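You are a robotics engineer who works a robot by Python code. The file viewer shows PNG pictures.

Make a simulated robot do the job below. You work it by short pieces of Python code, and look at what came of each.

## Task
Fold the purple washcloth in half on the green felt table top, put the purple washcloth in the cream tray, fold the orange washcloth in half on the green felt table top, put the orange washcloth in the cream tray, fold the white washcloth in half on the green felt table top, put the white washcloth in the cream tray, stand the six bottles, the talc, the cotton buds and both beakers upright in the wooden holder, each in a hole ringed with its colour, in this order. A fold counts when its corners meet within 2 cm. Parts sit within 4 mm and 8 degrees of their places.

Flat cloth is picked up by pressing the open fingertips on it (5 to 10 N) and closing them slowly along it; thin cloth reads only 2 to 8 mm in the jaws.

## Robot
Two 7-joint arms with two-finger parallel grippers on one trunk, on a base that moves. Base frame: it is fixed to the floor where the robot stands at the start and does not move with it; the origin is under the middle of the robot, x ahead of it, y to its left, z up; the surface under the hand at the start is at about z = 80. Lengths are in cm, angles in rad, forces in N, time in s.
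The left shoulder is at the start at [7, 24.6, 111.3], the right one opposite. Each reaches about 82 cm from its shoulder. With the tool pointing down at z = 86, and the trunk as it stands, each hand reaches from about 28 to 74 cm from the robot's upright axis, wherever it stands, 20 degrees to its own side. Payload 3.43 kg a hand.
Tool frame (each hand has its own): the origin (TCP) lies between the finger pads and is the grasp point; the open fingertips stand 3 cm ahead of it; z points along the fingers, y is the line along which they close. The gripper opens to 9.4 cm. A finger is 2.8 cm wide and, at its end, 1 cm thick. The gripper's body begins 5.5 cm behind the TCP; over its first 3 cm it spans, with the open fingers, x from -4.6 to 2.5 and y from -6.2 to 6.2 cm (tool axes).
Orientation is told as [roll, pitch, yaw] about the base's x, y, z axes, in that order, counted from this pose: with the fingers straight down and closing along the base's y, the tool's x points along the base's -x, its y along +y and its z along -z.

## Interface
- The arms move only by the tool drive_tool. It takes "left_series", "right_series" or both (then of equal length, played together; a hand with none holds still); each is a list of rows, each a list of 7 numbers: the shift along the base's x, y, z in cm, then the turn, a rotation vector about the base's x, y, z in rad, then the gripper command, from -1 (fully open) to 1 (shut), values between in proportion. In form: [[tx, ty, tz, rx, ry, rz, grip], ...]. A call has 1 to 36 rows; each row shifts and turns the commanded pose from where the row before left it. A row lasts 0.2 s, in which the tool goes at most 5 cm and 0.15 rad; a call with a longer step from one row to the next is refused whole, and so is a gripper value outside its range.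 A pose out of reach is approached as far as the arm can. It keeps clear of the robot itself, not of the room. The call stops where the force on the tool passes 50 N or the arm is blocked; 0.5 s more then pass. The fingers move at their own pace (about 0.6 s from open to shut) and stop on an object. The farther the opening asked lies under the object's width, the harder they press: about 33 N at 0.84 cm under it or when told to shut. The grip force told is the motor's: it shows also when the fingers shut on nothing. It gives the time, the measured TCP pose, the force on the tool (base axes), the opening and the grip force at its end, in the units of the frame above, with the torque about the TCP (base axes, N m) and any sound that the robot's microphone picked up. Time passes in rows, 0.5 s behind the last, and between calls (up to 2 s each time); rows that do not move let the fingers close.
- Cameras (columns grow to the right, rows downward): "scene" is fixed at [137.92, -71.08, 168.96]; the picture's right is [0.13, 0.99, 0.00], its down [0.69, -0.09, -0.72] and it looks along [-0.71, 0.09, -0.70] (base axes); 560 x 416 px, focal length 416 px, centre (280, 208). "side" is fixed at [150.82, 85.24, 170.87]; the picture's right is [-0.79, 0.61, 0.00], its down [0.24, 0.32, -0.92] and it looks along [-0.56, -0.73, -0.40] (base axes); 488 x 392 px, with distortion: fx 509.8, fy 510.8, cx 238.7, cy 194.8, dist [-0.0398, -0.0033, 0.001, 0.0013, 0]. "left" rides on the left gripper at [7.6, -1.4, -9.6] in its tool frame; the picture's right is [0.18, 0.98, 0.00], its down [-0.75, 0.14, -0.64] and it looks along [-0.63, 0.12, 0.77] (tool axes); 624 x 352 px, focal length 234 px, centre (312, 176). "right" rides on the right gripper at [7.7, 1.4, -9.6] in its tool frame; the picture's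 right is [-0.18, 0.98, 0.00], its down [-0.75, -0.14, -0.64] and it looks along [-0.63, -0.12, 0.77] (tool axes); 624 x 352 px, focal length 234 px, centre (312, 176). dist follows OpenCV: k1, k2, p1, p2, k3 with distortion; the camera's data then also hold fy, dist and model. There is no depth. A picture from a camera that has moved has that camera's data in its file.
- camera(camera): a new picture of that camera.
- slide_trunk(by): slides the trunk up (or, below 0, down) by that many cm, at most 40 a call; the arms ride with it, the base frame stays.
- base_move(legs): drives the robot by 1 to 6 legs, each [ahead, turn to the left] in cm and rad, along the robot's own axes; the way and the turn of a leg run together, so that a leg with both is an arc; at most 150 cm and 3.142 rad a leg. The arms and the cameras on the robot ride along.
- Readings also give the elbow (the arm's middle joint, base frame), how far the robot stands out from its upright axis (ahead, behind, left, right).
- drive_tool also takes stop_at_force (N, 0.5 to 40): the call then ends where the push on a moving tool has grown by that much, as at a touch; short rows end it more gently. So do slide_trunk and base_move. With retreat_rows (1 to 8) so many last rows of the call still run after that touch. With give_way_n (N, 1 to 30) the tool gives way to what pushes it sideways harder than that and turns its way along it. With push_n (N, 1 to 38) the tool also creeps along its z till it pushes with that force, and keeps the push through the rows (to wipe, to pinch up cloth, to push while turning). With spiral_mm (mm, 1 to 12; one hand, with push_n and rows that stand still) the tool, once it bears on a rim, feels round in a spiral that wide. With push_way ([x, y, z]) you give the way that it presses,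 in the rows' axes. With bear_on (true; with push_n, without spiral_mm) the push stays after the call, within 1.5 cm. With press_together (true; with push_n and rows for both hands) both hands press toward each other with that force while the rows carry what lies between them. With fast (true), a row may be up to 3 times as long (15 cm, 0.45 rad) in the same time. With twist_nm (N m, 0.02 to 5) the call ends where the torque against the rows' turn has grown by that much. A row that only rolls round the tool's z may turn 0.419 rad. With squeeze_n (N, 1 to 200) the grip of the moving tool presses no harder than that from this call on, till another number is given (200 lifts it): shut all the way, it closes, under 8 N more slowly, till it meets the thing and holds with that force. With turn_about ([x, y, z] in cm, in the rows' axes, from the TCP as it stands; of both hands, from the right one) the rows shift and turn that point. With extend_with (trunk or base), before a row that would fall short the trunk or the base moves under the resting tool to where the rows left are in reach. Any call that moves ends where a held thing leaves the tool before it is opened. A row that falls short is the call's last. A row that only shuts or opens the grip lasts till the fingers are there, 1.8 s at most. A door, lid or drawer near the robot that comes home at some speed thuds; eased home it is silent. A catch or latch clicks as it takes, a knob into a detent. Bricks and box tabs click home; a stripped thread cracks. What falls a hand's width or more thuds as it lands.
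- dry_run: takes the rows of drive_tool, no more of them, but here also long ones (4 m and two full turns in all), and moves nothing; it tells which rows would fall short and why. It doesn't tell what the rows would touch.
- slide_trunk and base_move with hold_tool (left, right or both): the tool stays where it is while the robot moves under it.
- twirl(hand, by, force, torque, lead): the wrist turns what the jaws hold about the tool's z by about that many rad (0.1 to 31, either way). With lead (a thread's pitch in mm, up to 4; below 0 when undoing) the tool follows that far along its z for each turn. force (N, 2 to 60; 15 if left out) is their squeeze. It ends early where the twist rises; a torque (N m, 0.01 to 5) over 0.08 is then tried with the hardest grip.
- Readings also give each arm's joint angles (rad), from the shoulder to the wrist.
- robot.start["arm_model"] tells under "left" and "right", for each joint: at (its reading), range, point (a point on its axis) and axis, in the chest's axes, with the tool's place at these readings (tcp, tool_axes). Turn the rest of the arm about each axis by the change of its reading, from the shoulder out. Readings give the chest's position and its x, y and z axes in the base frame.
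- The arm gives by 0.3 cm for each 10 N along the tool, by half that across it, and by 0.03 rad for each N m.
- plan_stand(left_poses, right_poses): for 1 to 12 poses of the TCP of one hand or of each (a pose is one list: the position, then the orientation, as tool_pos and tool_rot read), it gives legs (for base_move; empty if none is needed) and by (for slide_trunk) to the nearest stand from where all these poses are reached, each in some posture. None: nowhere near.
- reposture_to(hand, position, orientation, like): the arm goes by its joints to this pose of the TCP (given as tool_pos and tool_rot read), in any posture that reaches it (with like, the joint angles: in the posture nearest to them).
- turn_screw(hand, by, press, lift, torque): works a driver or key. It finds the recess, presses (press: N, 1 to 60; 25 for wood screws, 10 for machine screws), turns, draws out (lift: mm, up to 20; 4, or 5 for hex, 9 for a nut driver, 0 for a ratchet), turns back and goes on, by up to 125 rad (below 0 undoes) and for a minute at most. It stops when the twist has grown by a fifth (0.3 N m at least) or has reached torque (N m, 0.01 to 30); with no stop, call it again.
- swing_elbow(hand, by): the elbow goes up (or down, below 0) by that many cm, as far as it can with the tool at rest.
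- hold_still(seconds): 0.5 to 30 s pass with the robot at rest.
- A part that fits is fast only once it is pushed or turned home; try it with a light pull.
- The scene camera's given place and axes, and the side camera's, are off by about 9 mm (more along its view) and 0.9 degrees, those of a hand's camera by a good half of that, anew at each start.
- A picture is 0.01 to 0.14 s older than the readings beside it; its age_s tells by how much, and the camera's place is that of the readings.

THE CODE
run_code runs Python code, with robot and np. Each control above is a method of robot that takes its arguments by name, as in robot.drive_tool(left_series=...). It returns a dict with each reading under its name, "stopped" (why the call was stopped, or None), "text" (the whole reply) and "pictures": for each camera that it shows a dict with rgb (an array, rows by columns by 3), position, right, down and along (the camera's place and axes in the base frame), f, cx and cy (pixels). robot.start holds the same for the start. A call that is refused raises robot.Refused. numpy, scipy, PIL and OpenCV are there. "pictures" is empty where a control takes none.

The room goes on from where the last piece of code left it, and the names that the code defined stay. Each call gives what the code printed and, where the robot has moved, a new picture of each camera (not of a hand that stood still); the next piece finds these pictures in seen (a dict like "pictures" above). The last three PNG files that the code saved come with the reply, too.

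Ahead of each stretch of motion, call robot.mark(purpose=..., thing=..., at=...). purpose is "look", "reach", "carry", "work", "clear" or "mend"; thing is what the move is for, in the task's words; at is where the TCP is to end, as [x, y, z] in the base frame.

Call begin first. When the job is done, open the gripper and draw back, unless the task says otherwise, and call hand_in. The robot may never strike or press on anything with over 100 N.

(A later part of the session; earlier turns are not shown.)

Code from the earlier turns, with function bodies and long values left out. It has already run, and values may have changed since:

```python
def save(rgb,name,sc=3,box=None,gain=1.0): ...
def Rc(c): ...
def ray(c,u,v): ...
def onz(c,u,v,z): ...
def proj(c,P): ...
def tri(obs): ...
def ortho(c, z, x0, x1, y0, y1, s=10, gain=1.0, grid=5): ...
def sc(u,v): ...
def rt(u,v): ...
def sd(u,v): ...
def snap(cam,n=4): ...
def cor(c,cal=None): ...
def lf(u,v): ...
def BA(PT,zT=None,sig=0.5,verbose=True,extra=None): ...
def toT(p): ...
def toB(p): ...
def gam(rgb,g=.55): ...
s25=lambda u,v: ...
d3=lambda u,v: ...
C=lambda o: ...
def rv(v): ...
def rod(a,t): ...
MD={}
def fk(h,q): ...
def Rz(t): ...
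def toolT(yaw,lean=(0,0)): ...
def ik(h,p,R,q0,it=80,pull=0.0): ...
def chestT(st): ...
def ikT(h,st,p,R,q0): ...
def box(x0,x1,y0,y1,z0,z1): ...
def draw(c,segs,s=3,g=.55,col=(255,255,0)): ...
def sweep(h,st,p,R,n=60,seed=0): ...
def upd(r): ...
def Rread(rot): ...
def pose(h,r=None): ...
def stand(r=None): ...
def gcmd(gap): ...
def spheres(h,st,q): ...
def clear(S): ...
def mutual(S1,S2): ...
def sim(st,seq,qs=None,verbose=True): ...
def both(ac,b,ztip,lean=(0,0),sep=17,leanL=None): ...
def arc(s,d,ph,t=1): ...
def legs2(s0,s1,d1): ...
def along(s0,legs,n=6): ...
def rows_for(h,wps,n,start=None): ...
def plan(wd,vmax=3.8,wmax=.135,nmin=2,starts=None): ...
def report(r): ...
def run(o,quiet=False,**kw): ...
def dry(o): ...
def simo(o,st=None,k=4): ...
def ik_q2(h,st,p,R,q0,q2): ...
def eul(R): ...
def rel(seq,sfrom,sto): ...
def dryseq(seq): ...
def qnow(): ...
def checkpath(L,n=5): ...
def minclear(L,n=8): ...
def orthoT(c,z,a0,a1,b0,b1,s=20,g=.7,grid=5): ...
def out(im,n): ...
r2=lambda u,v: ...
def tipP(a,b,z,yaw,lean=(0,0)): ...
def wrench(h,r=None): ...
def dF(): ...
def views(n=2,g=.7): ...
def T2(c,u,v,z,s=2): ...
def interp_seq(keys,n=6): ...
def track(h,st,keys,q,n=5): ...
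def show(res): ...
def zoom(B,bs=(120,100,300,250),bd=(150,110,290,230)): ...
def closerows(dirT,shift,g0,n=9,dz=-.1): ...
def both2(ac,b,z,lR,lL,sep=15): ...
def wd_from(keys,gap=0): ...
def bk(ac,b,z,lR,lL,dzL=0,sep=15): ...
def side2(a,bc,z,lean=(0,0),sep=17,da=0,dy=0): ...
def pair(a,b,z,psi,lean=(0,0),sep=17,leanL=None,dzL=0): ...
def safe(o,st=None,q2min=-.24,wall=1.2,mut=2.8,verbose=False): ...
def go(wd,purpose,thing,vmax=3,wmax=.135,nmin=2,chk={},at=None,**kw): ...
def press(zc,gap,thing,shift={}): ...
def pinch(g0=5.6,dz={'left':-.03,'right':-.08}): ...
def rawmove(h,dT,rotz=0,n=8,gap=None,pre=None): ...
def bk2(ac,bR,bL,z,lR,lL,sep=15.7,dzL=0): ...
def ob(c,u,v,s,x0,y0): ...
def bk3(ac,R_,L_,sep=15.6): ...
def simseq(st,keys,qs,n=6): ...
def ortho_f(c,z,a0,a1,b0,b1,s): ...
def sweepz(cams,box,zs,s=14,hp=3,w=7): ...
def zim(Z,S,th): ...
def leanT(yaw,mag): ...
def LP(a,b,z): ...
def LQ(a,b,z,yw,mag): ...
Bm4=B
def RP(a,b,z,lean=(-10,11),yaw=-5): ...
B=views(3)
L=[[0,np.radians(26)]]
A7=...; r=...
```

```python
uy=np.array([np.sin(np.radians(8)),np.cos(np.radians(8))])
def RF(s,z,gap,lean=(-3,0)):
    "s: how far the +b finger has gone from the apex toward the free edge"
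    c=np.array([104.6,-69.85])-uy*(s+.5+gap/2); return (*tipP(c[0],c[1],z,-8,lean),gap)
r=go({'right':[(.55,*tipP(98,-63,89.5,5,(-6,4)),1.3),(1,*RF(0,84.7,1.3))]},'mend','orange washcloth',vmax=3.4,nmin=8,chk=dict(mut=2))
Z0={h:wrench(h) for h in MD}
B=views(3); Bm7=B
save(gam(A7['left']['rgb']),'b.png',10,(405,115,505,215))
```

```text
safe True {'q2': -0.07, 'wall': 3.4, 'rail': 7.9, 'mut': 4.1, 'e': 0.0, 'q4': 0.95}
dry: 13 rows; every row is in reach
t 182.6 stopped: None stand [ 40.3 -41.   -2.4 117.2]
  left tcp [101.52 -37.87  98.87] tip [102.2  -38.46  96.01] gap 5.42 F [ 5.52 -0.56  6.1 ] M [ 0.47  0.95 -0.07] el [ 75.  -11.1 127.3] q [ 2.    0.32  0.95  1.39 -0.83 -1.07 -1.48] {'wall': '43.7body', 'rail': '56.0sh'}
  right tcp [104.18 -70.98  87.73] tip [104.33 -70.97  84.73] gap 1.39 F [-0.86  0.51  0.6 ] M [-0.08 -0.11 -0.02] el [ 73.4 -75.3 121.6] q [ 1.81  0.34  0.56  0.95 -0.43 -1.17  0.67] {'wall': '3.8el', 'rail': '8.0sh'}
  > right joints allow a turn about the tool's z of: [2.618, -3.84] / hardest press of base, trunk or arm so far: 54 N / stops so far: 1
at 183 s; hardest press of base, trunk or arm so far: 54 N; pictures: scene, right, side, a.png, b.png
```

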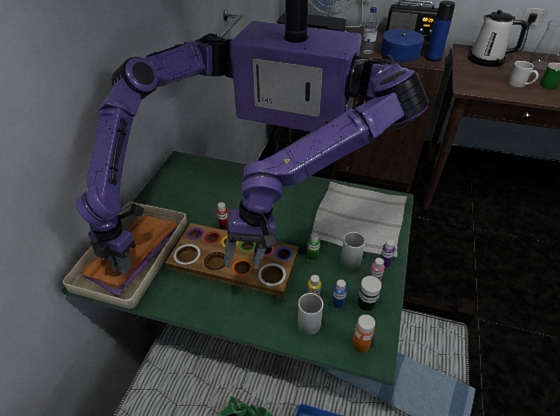

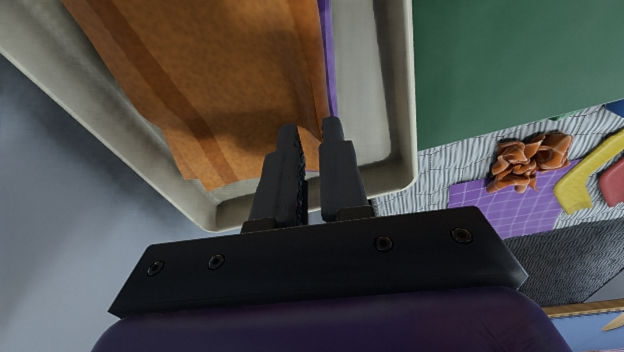

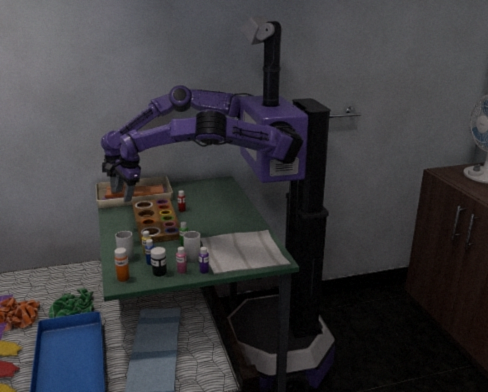

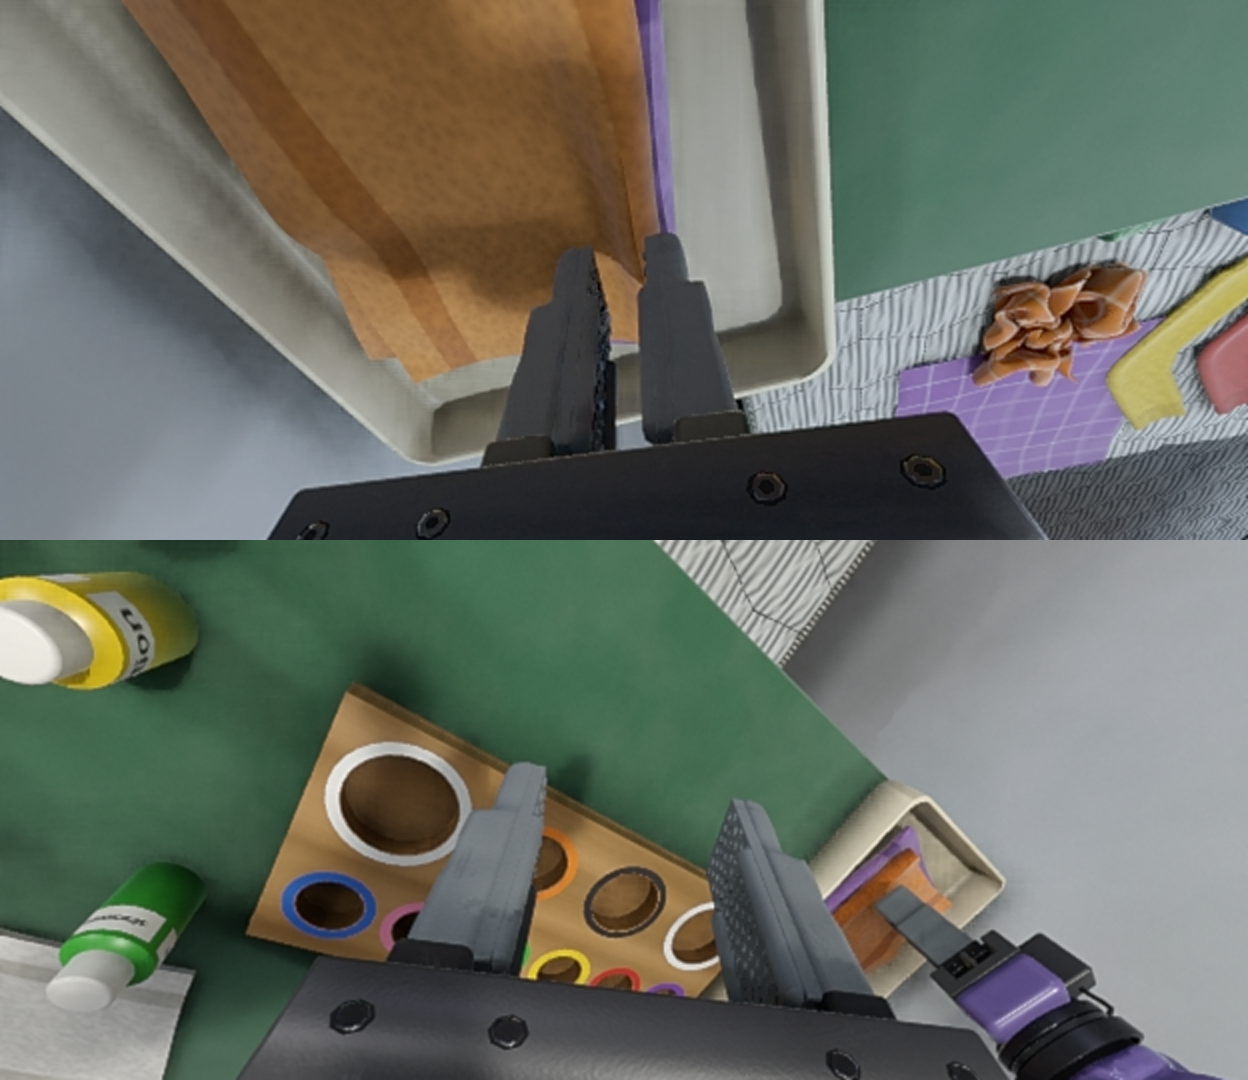

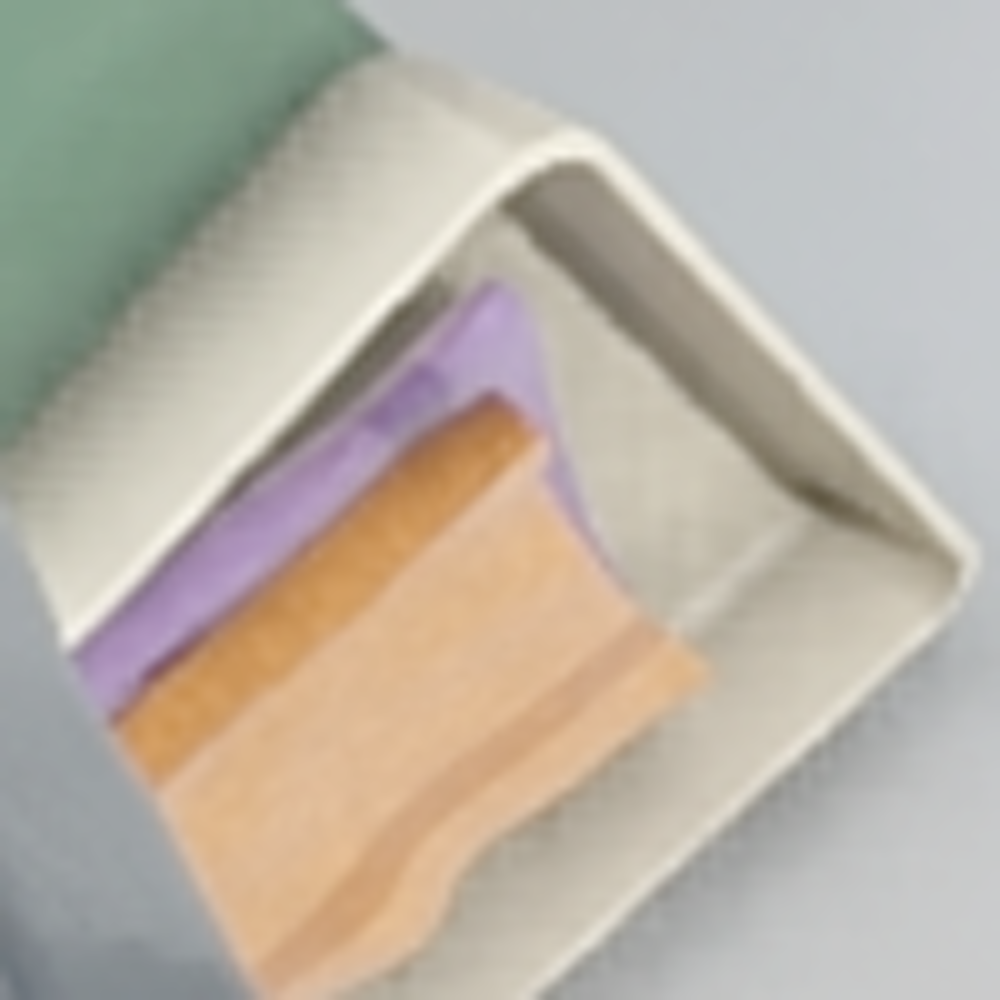

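```python
r=go({'right':[(.25,*RF(.35,83.65,1.3)),(.5,*RF(1.1,83.3,1.3)),(.75,*RF(1.9,82.95,1.3)),(1,*RF(2.6,82.65,1.3))]},'mend','orange washcloth',vmax=.45,nmin=11)
dF()
B=views(3); Bm8=B
save(gam(B['right']['rgb'],.55),'b.png',6,(140,40,380,230))
```

```text
safe True {'q2': 0.34, 'wall': 2.9, 'rail': 7.9, 'mut': 23.5, 'e': 0.0, 'q4': 0.92}
dry: 12 rows; every row is in reach
t 185.5 stopped: None stand [ 40.3 -41.   -2.4 117.2]
  left tcp [101.51 -37.85  98.87] tip [102.19 -38.44  96.01] gap 5.42 F [ 5.37 -0.19  6.1 ] M [ 0.42  0.94 -0.06] el [ 75.  -11.1 127.3] q [ 2.    0.32  0.95  1.39 -0.83 -1.07 -1.48] {'wall': '43.7body', 'rail': '56.1sh'}
  right tcp [104.   -73.56  85.64] tip [104.16 -73.57  82.64] gap 1.3 F [-0.02  0.85  1.4 ] M [-0.05 -0.02 -0.03] el [ 73.3 -76.1 120.1] q [ 1.77  0.37  0.55  0.91 -0.44 -1.14  0.62] {'wall': '3.1el', 'rail': '8.0sh'}
  > right joints allow a turn about the tool's z of: [2.793, -3.84] / hardest press of base, trunk or arm so far: 54 N / stops so far: 1
 d left [-0.15  0.37  0.   -0.05 -0.01  0.01]
 d right [ 0.83  0.34  0.8   0.03  0.09 -0.01]
at 186 s; hardest press of base, trunk or arm so far: 54 N; pictures: scene, right, side, a.png, b.png
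```

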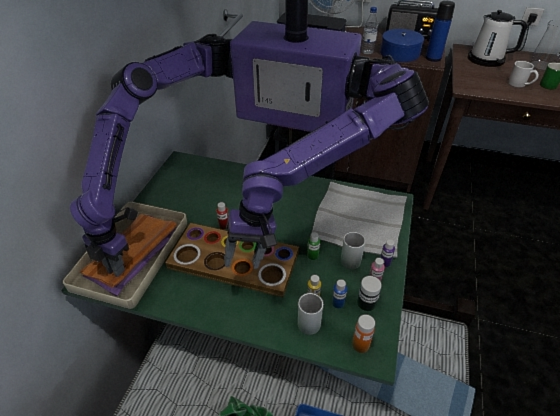

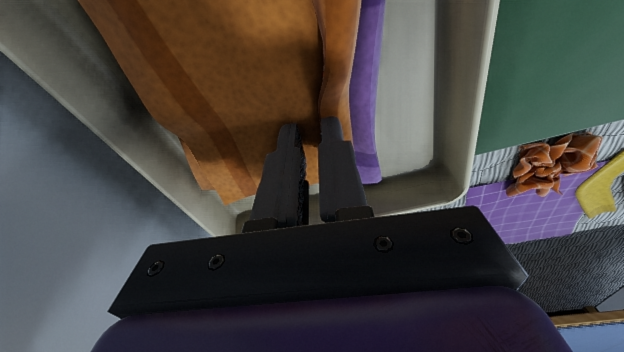

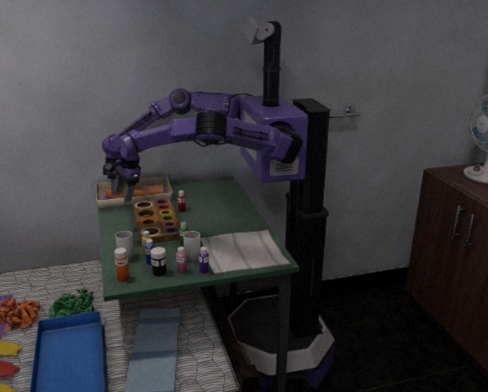

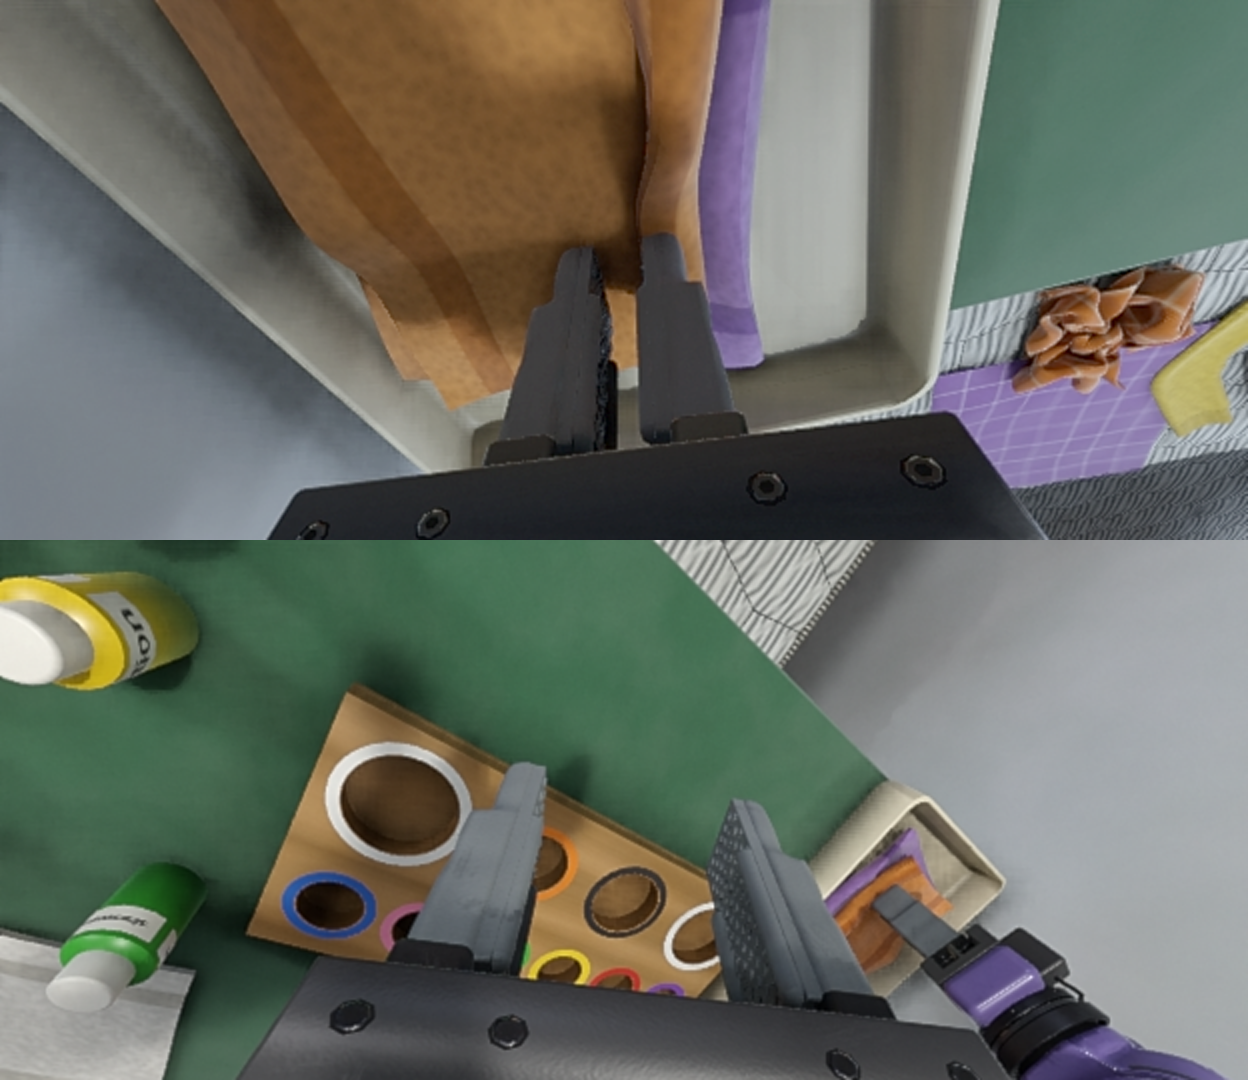

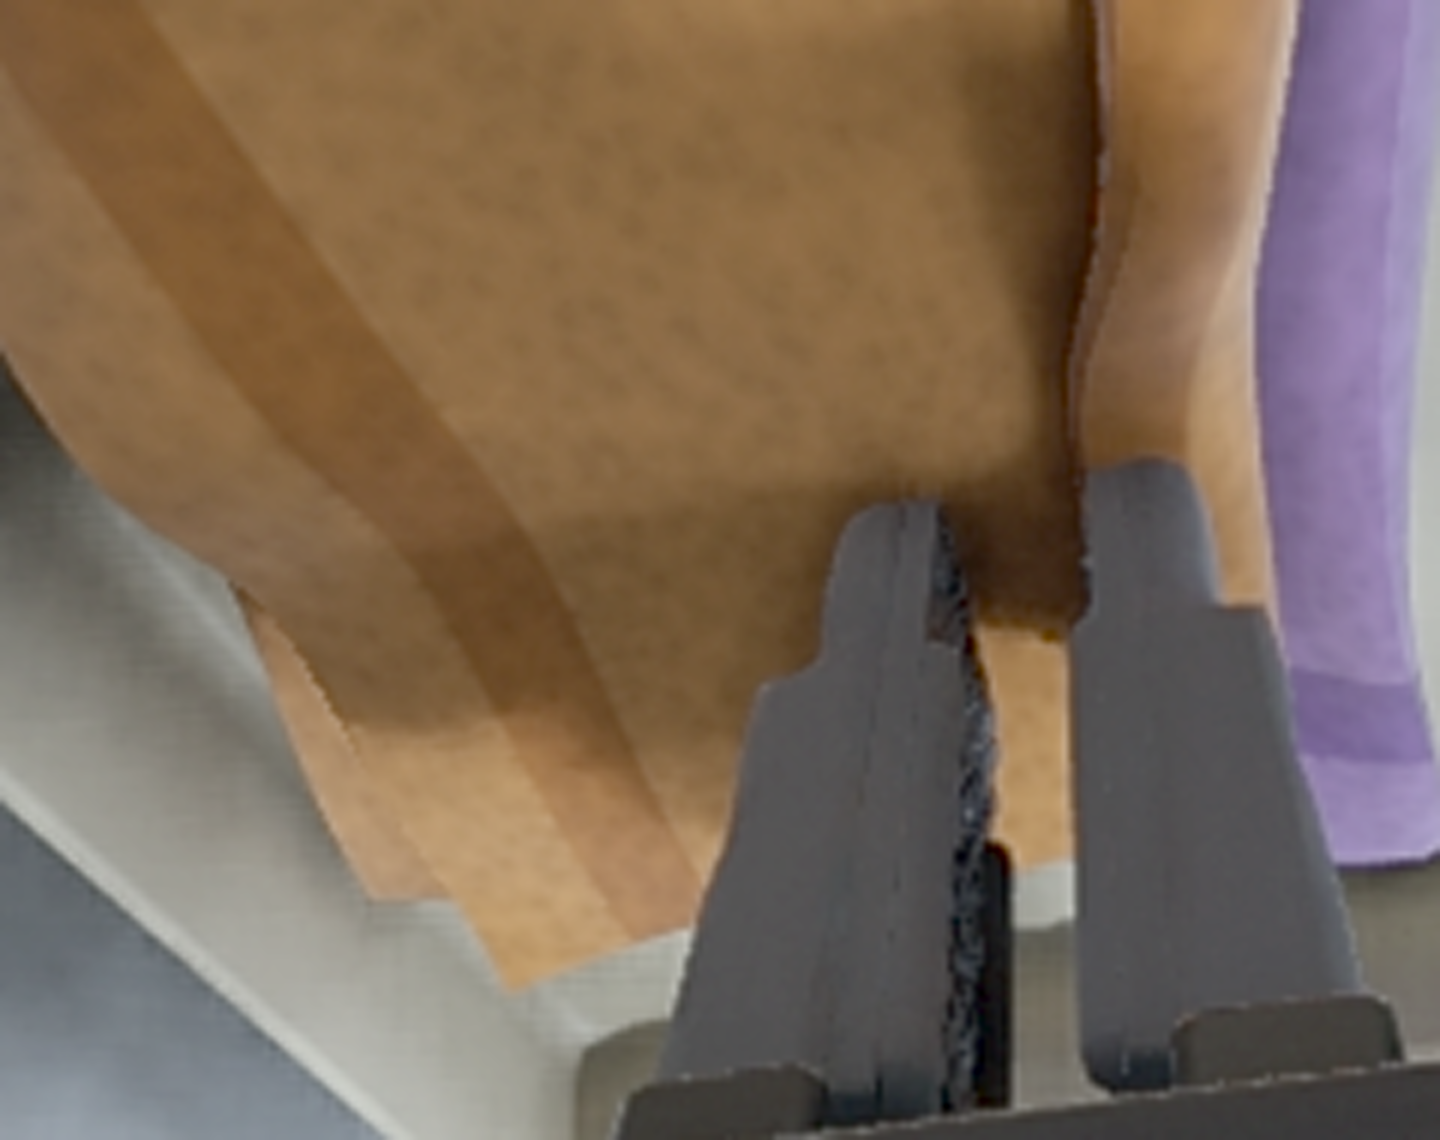

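```python
def RG(s,zp,zm,gap):
    "+b finger s from the apex at height zp; -b finger at height zm"
    d=gap+1; lb=-np.degrees(np.arcsin((zp-zm)/d)); c=np.array([104.6,-69.85])-uy*(s+d/2*np.cos(np.radians(lb)))
    return (*tipP(c[0],c[1],(zp+zm)/2,-8,(-3+lb*uy[0],lb*uy[1])),gap)
r=go({'right':[(.3,*RG(2.6,82.75,82.4,1.3)),(.65,*RG(2.6,82.75,82.38,2.3)),(1,*RG(2.6,82.75,82.38,3.3))]},'mend','orange washcloth',vmax=.5,wmax=.06,nmin=9,chk=dict(wall=.3))
dF()
B=views(3); Bm9=B
save(gam(B['right']['rgb'],.55),'b.png',6,(160,40,400,230))
```

```text
safe True {'q2': 0.37, 'wall': 0.7, 'rail': 8.0, 'mut': 26.1, 'e': 0.0, 'q4': 0.9}
dry: 11 rows; every row is in reach
t 187.9 stopped: None stand [ 40.3 -41.   -2.4 117.2]
  left tcp [101.52 -37.86  98.87] tip [102.2  -38.45  96.01] gap 5.42 F [ 5.41 -0.28  5.8 ] M [ 0.42  0.91 -0.06] el [ 75.  -11.1 127.3] q [ 2.    0.32  0.95  1.39 -0.83 -1.07 -1.48] {'wall': '43.7body', 'rail': '56.1sh'}
  right tcp [103.73 -74.77  85.6 ] tip [103.93 -74.5   82.62] gap 3.28 F [-0.95  0.48  0.7 ] M [ 0.03 -0.08 -0.03] el [ 72.6 -78.  119.7] q [ 1.75  0.44  0.6   0.91 -0.39 -1.13  0.51] {'wall': '1.2el', 'rail': '8.0sh'}
  > right joints allow a turn about the tool's z of: [2.793, -3.665] / hardest press of base, trunk or arm so far: 54 N / stops so far: 1
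 d left [-0.11  0.28 -0.3  -0.05 -0.03  0.01]
 d right [-0.09 -0.04  0.1   0.11  0.02 -0.01]
at 188 s; hardest press of base, trunk or arm so far: 54 N; pictures: scene, right, side, a.png, b.png
```

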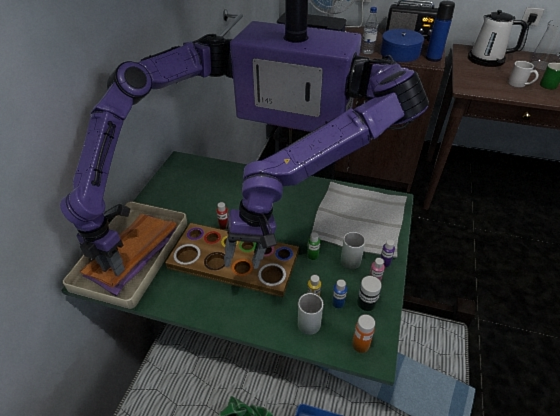

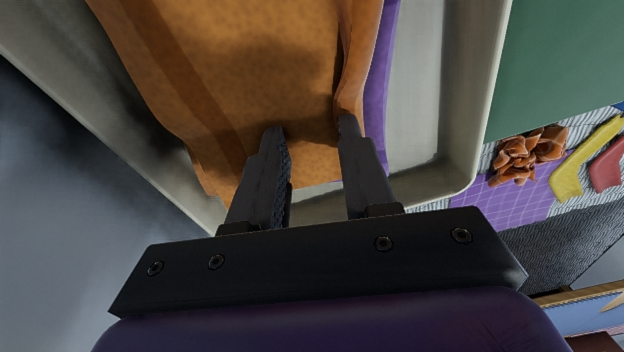

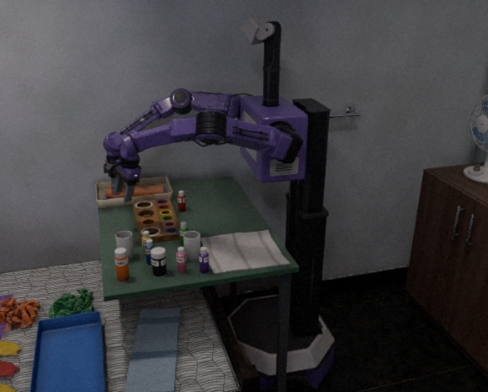

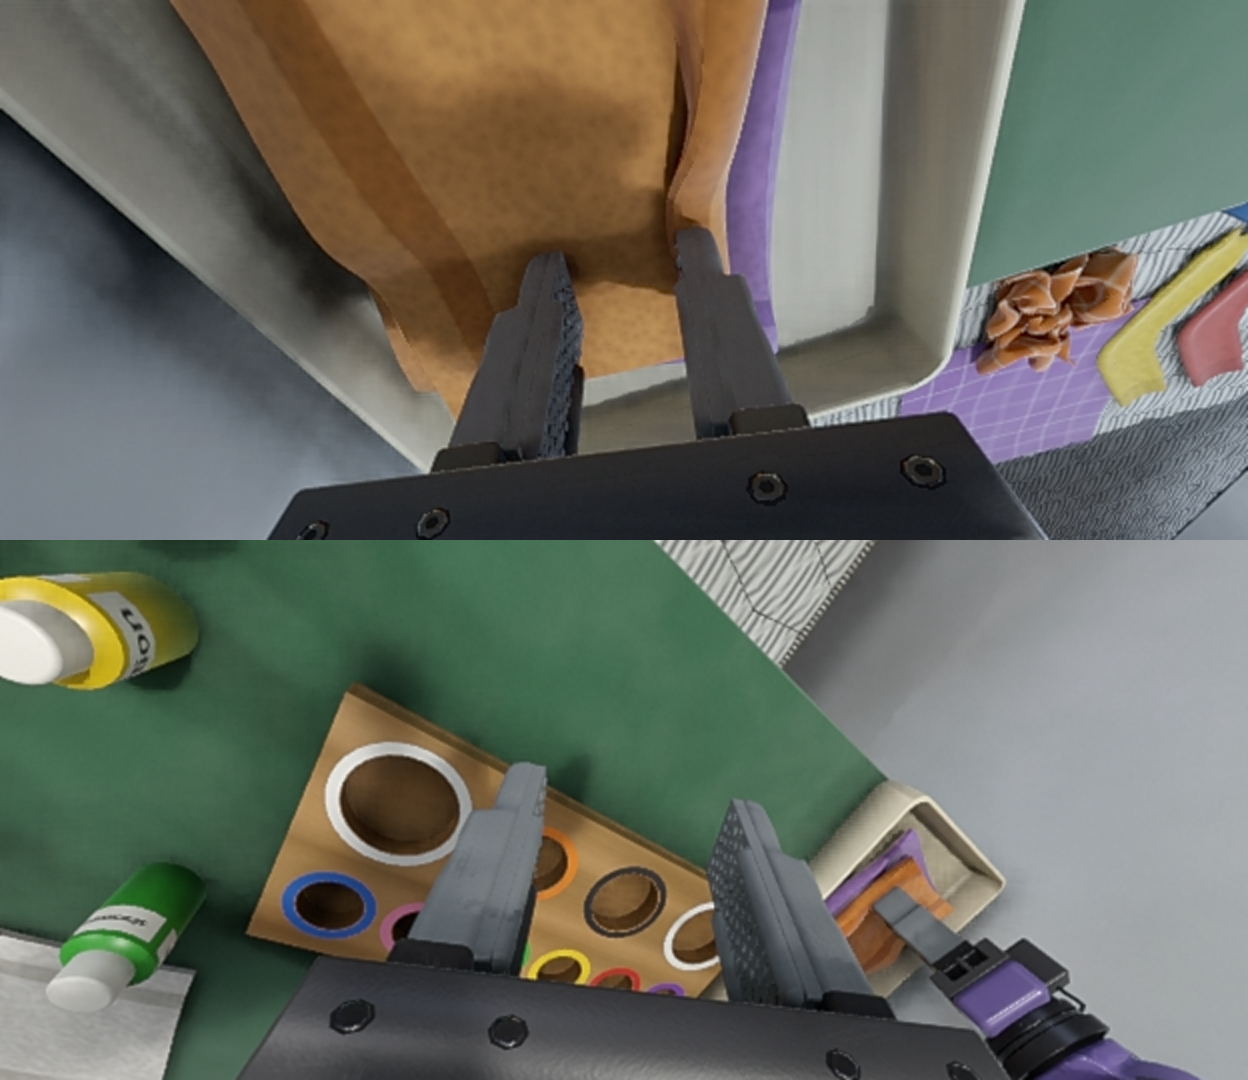

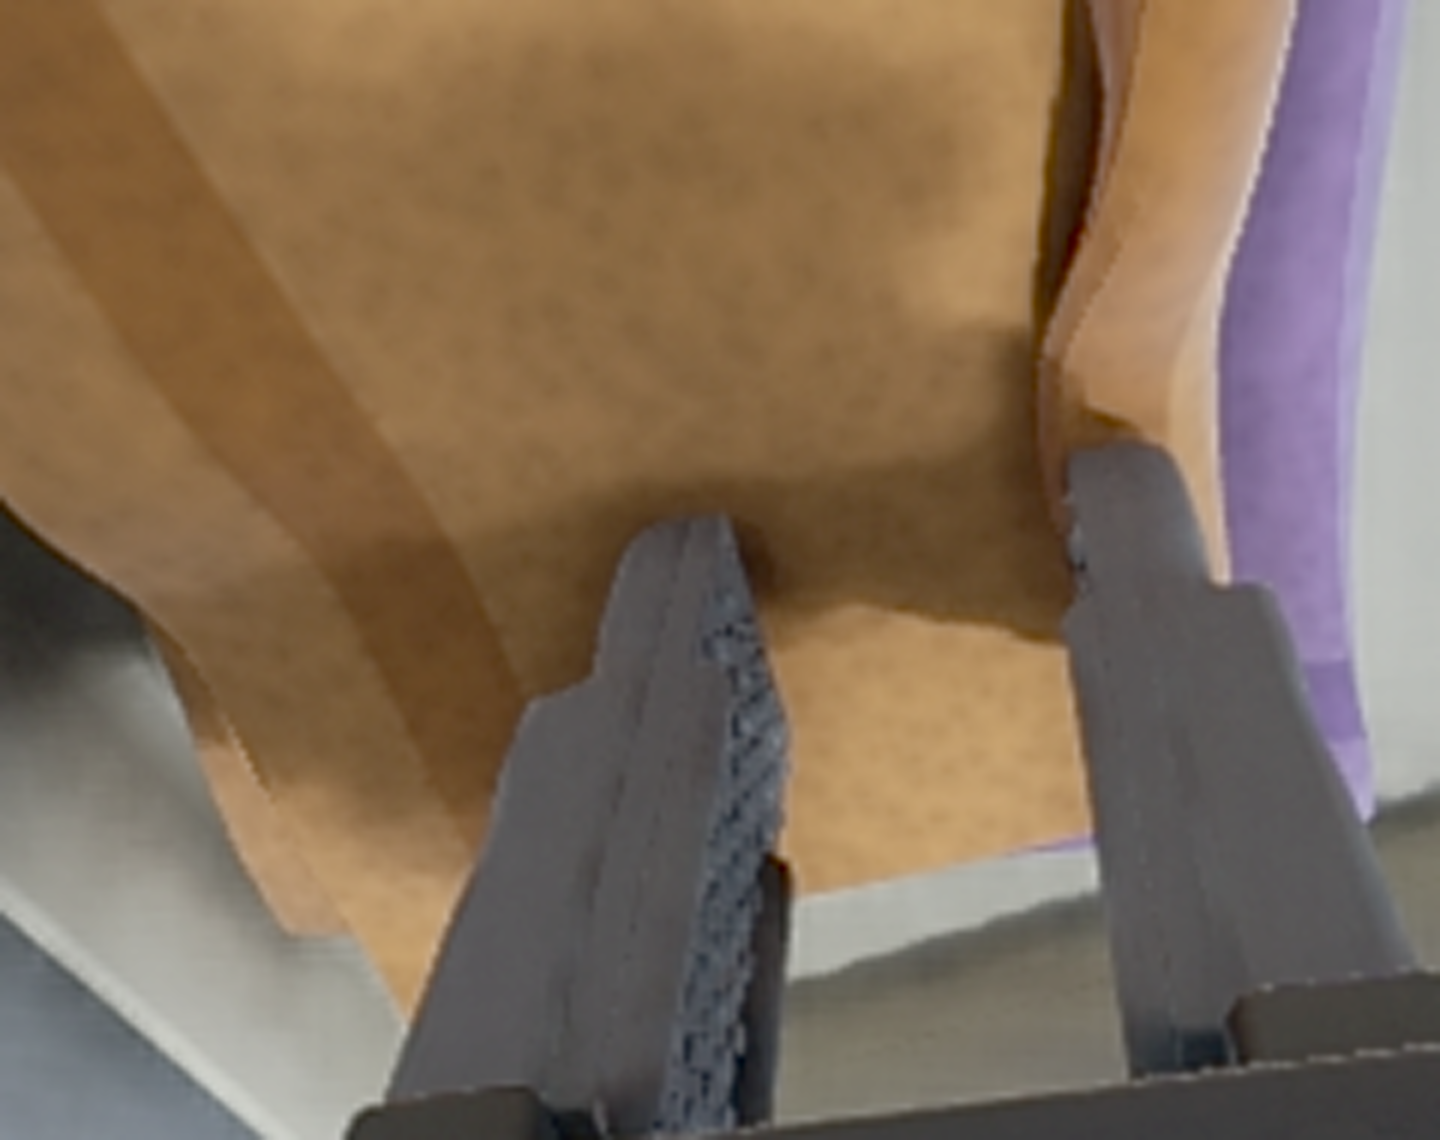

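```python
def cmp(Bs,z=82.5,box=(95,111,-86,-67),s=22):
    out(np.vstack([np.hstack([orthoT(b['right'],z,*box,s=s,g=.5,grid=2) for b in Bs]),np.hstack([orthoT(b['scene'],z,*box,s=s,grid=2) for b in Bs])]),'a.png')
cmp([Bm7,Bm8,Bm9])
Pt,e=tri([ob(Bm7['right'],415,383,2,0,0),ob(A7['left'],712,668,10,405,115)]); print('top before',toT(Pt),e)
Pb,e=tri([ob(Bm7['right'],369,359,2,0,0),ob(Bm4['left'],871,26,2,0,0),ob(Bm4['right'],297,1033,7,235,50)]); print('bottom before',toT(Pb),e,np.linalg.norm(Pt-Pb))
print(T2(Bm9['right'],290+160*6,936+240,81.8,6),T2(Bm8['right'],372+140*6,900+240,81.8,6),T2(Bm7['right'],369,359,81.8))
```

```text
top before [107.48 -81.61  82.81] [array([ 0.1, -0.5]), array([0.3, 0. ])]
bottom before [106.55 -83.68  81.66] [array([1. , 0.9]), array([0.1, 0.7]), array([ 0. , -0.3])] 2.5431427505141597
[106.09 -83.67  81.8 ] [106.2  -83.65  81.8 ] [106.34 -83.55  81.8 ]
at 188 s; hardest press of base, trunk or arm so far: 54 N; pictures: a.png
```

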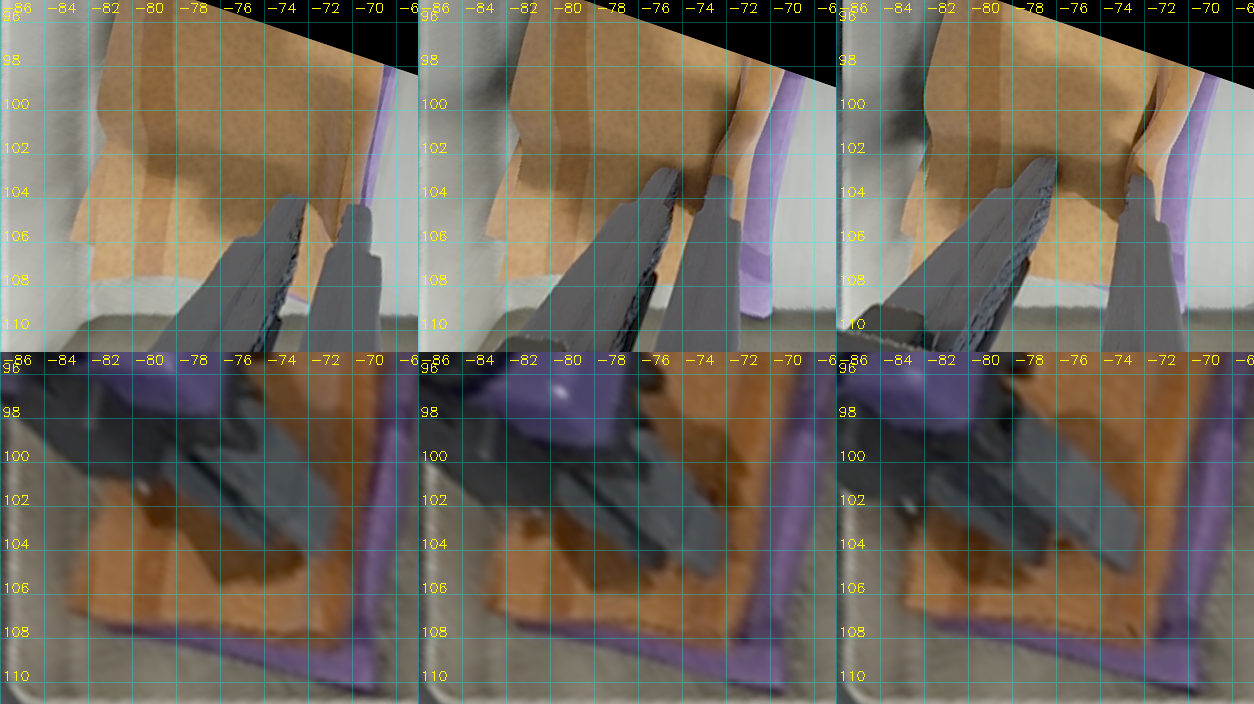

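```python
r=go({'right':[(.25,*RG(2.6,82.62,82.25,3.6)),(1,*RG(2.6,82.62,82.25,5.2))]},'mend','orange washcloth',vmax=.5,wmax=.06,nmin=6,chk=dict(wall=.3))
dF()
B=views(3); Bm10=B
cmp([Bm8,Bm9,Bm10])
save(gam(B['right']['rgb'],.55),'b.png',6,(170,40,410,230))
```

```text
safe True {'q2': 0.44, 'wall': 1.2, 'rail': 8.0, 'mut': 29.0, 'e': 0.0, 'q4': 0.9}
dry: 6 rows; every row is in reach
t 189.3 stopped: None stand [ 40.2 -41.   -2.4 117.2]
  left tcp [101.49 -37.83  98.88] tip [102.18 -38.43  96.02] gap 5.42 F [ 5.56 -0.65  5.7 ] M [ 0.46  0.93 -0.06] el [ 75.  -11.1 127.3] q [ 2.    0.32  0.95  1.39 -0.83 -1.07 -1.48] {'wall': '43.7body', 'rail': '56.1sh'}
  right tcp [103.65 -75.63  85.41] tip [103.84 -75.44  82.42] gap 5.1 F [0.12 1.56 2.4 ] M [-0.    0.01 -0.03] el [ 72.6 -78.  119.7] q [ 1.75  0.44  0.58  0.91 -0.41 -1.13  0.51] {'wall': '1.2el', 'rail': '8.0sh'}
  > right joints allow a turn about the tool's z of: [2.793, -3.665] / hardest press of base, trunk or arm so far: 54 N / stops so far: 1
 d left [ 0.04 -0.09 -0.4  -0.01 -0.01  0.01]
 d right [ 0.98  1.05  1.8   0.07  0.12 -0.01]
at 189 s; hardest press of base, trunk or arm so far: 54 N; pictures: scene, right, side, a.png, b.png
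```

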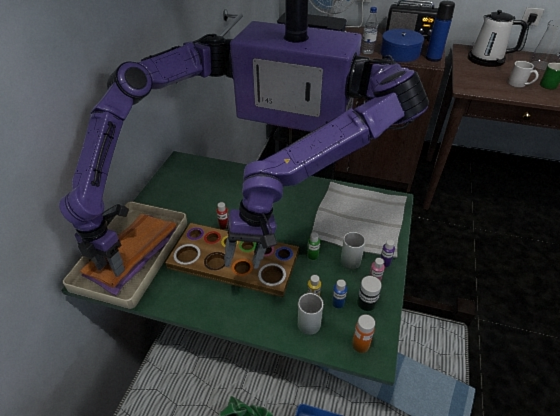

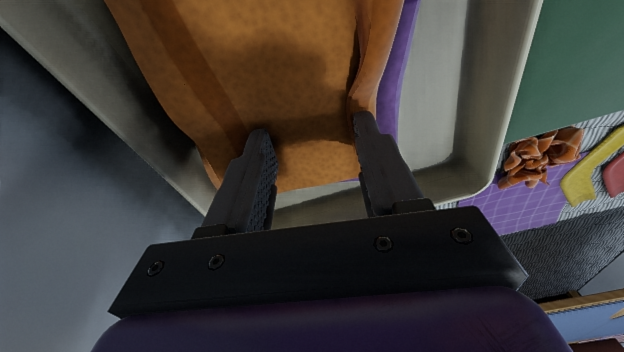

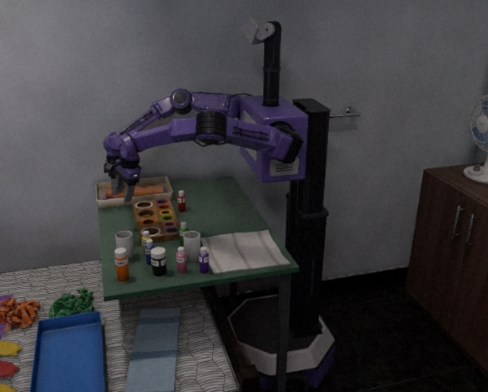

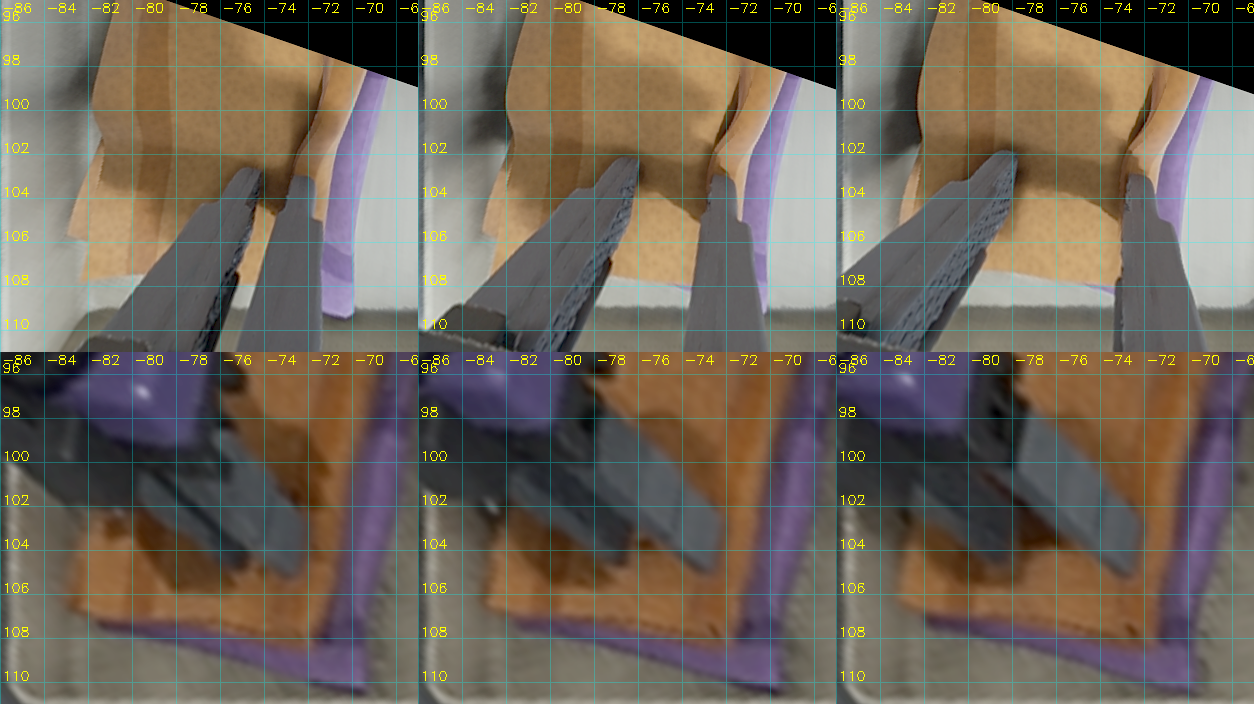

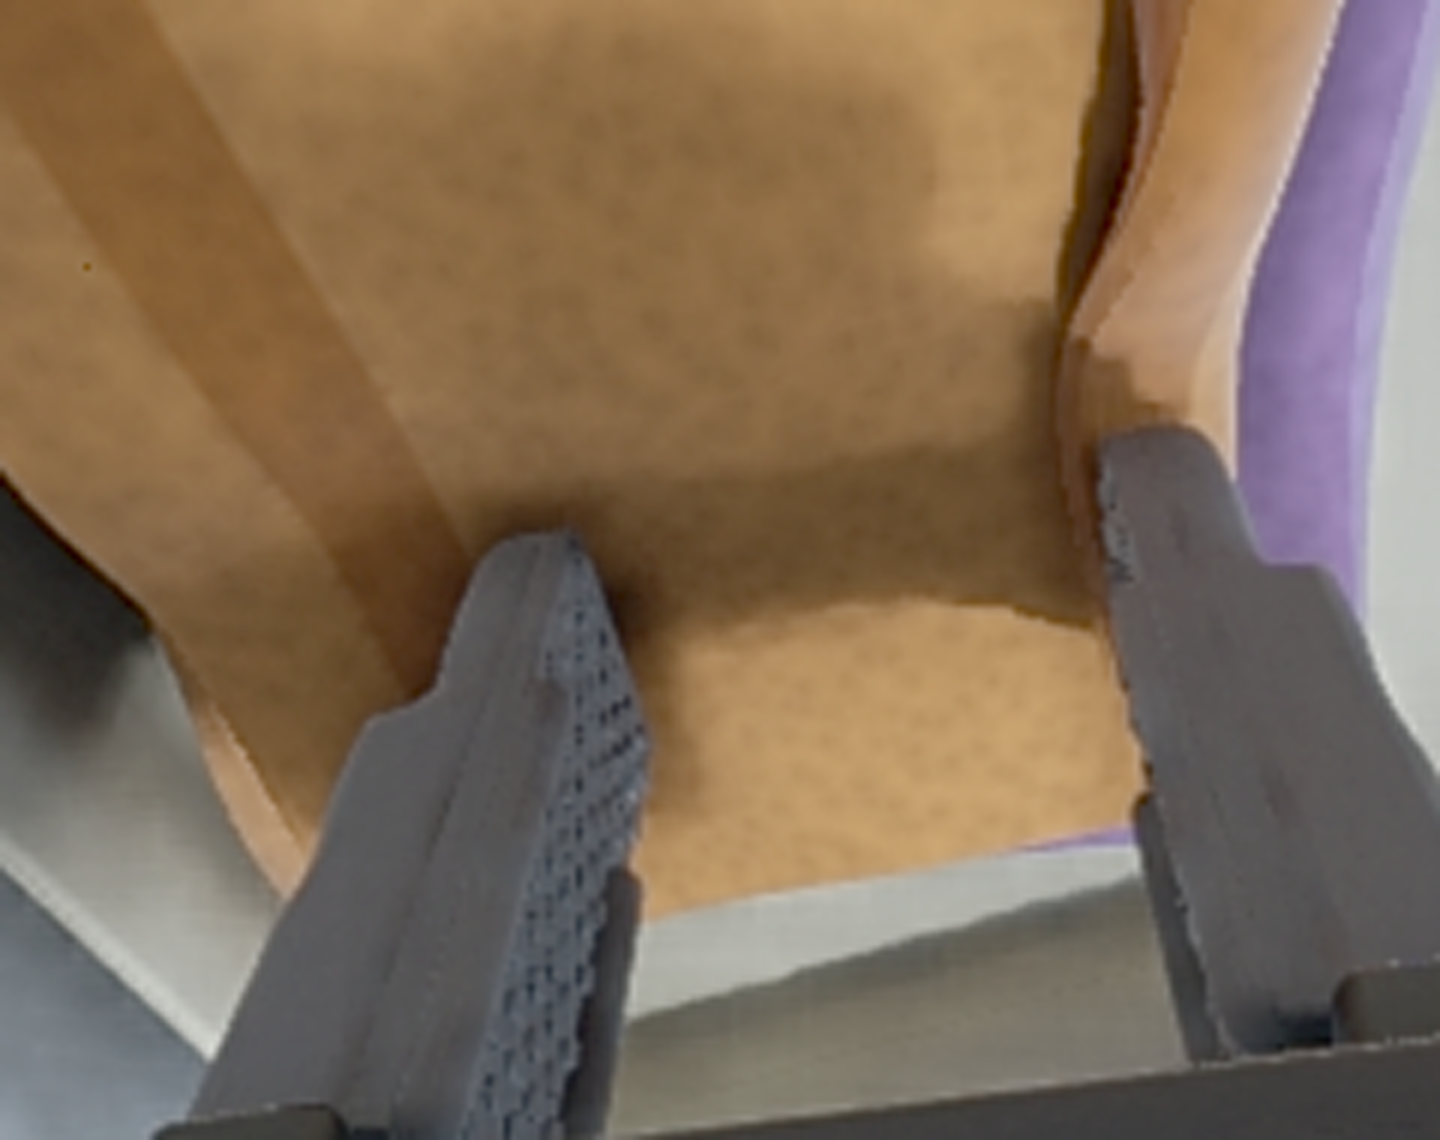

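```python
r=go({'right':[(.4,*tipP(103.7,-75,84.8,-8,(-3.5,-2)),4.6),(1,*tipP(102.5,-72.5,87.5,-8,(-4,2)),3.6)]},'clear','orange washcloth',vmax=1.6,wmax=.06,nmin=6,chk=dict(wall=.3))
B=views(4); Bm11=B
save(gam(B['right']['rgb'],.55),'b.png',7,(170,60,350,220))
save(gam(B['left']['rgb']),'c.png',10,(405,115,505,215))
```

```text
safe True {'q2': 0.39, 'wall': 1.2, 'rail': 8.0, 'mut': 24.3, 'e': 0.01, 'q4': 0.9}
dry: 7 rows; every row is in reach
t 191.1 stopped: None stand [ 40.3 -41.   -2.4 117.2]
  left tcp [101.53 -37.87  98.85] tip [102.21 -38.46  95.99] gap 5.42 F [ 4.81 -0.41  6.6 ] M [ 0.45  0.88 -0.03] el [ 75.  -11.1 127.3] q [ 2.    0.32  0.95  1.38 -0.83 -1.07 -1.48] {'wall': '43.7body', 'rail': '56.0sh'}
  right tcp [102.29 -72.48  90.4 ] tip [102.49 -72.59  87.41] gap 3.68 F [-0.08  0.19 -0.2 ] M [-0.03 -0.01 -0.04] el [ 71.8 -77.1 125.2] q [ 1.96  0.41  0.5   1.15 -0.51 -1.12  0.73] {'wall': '2.0el', 'rail': '8.0sh'}
  > right joints allow a turn about the tool's z of: [2.793, -4.014] / hardest press of base, trunk or arm so far: 54 N / stops so far: 1
at 191 s; hardest press of base, trunk or arm so far: 54 N; pictures: scene, right, side, a.png, b.png, c.png
```

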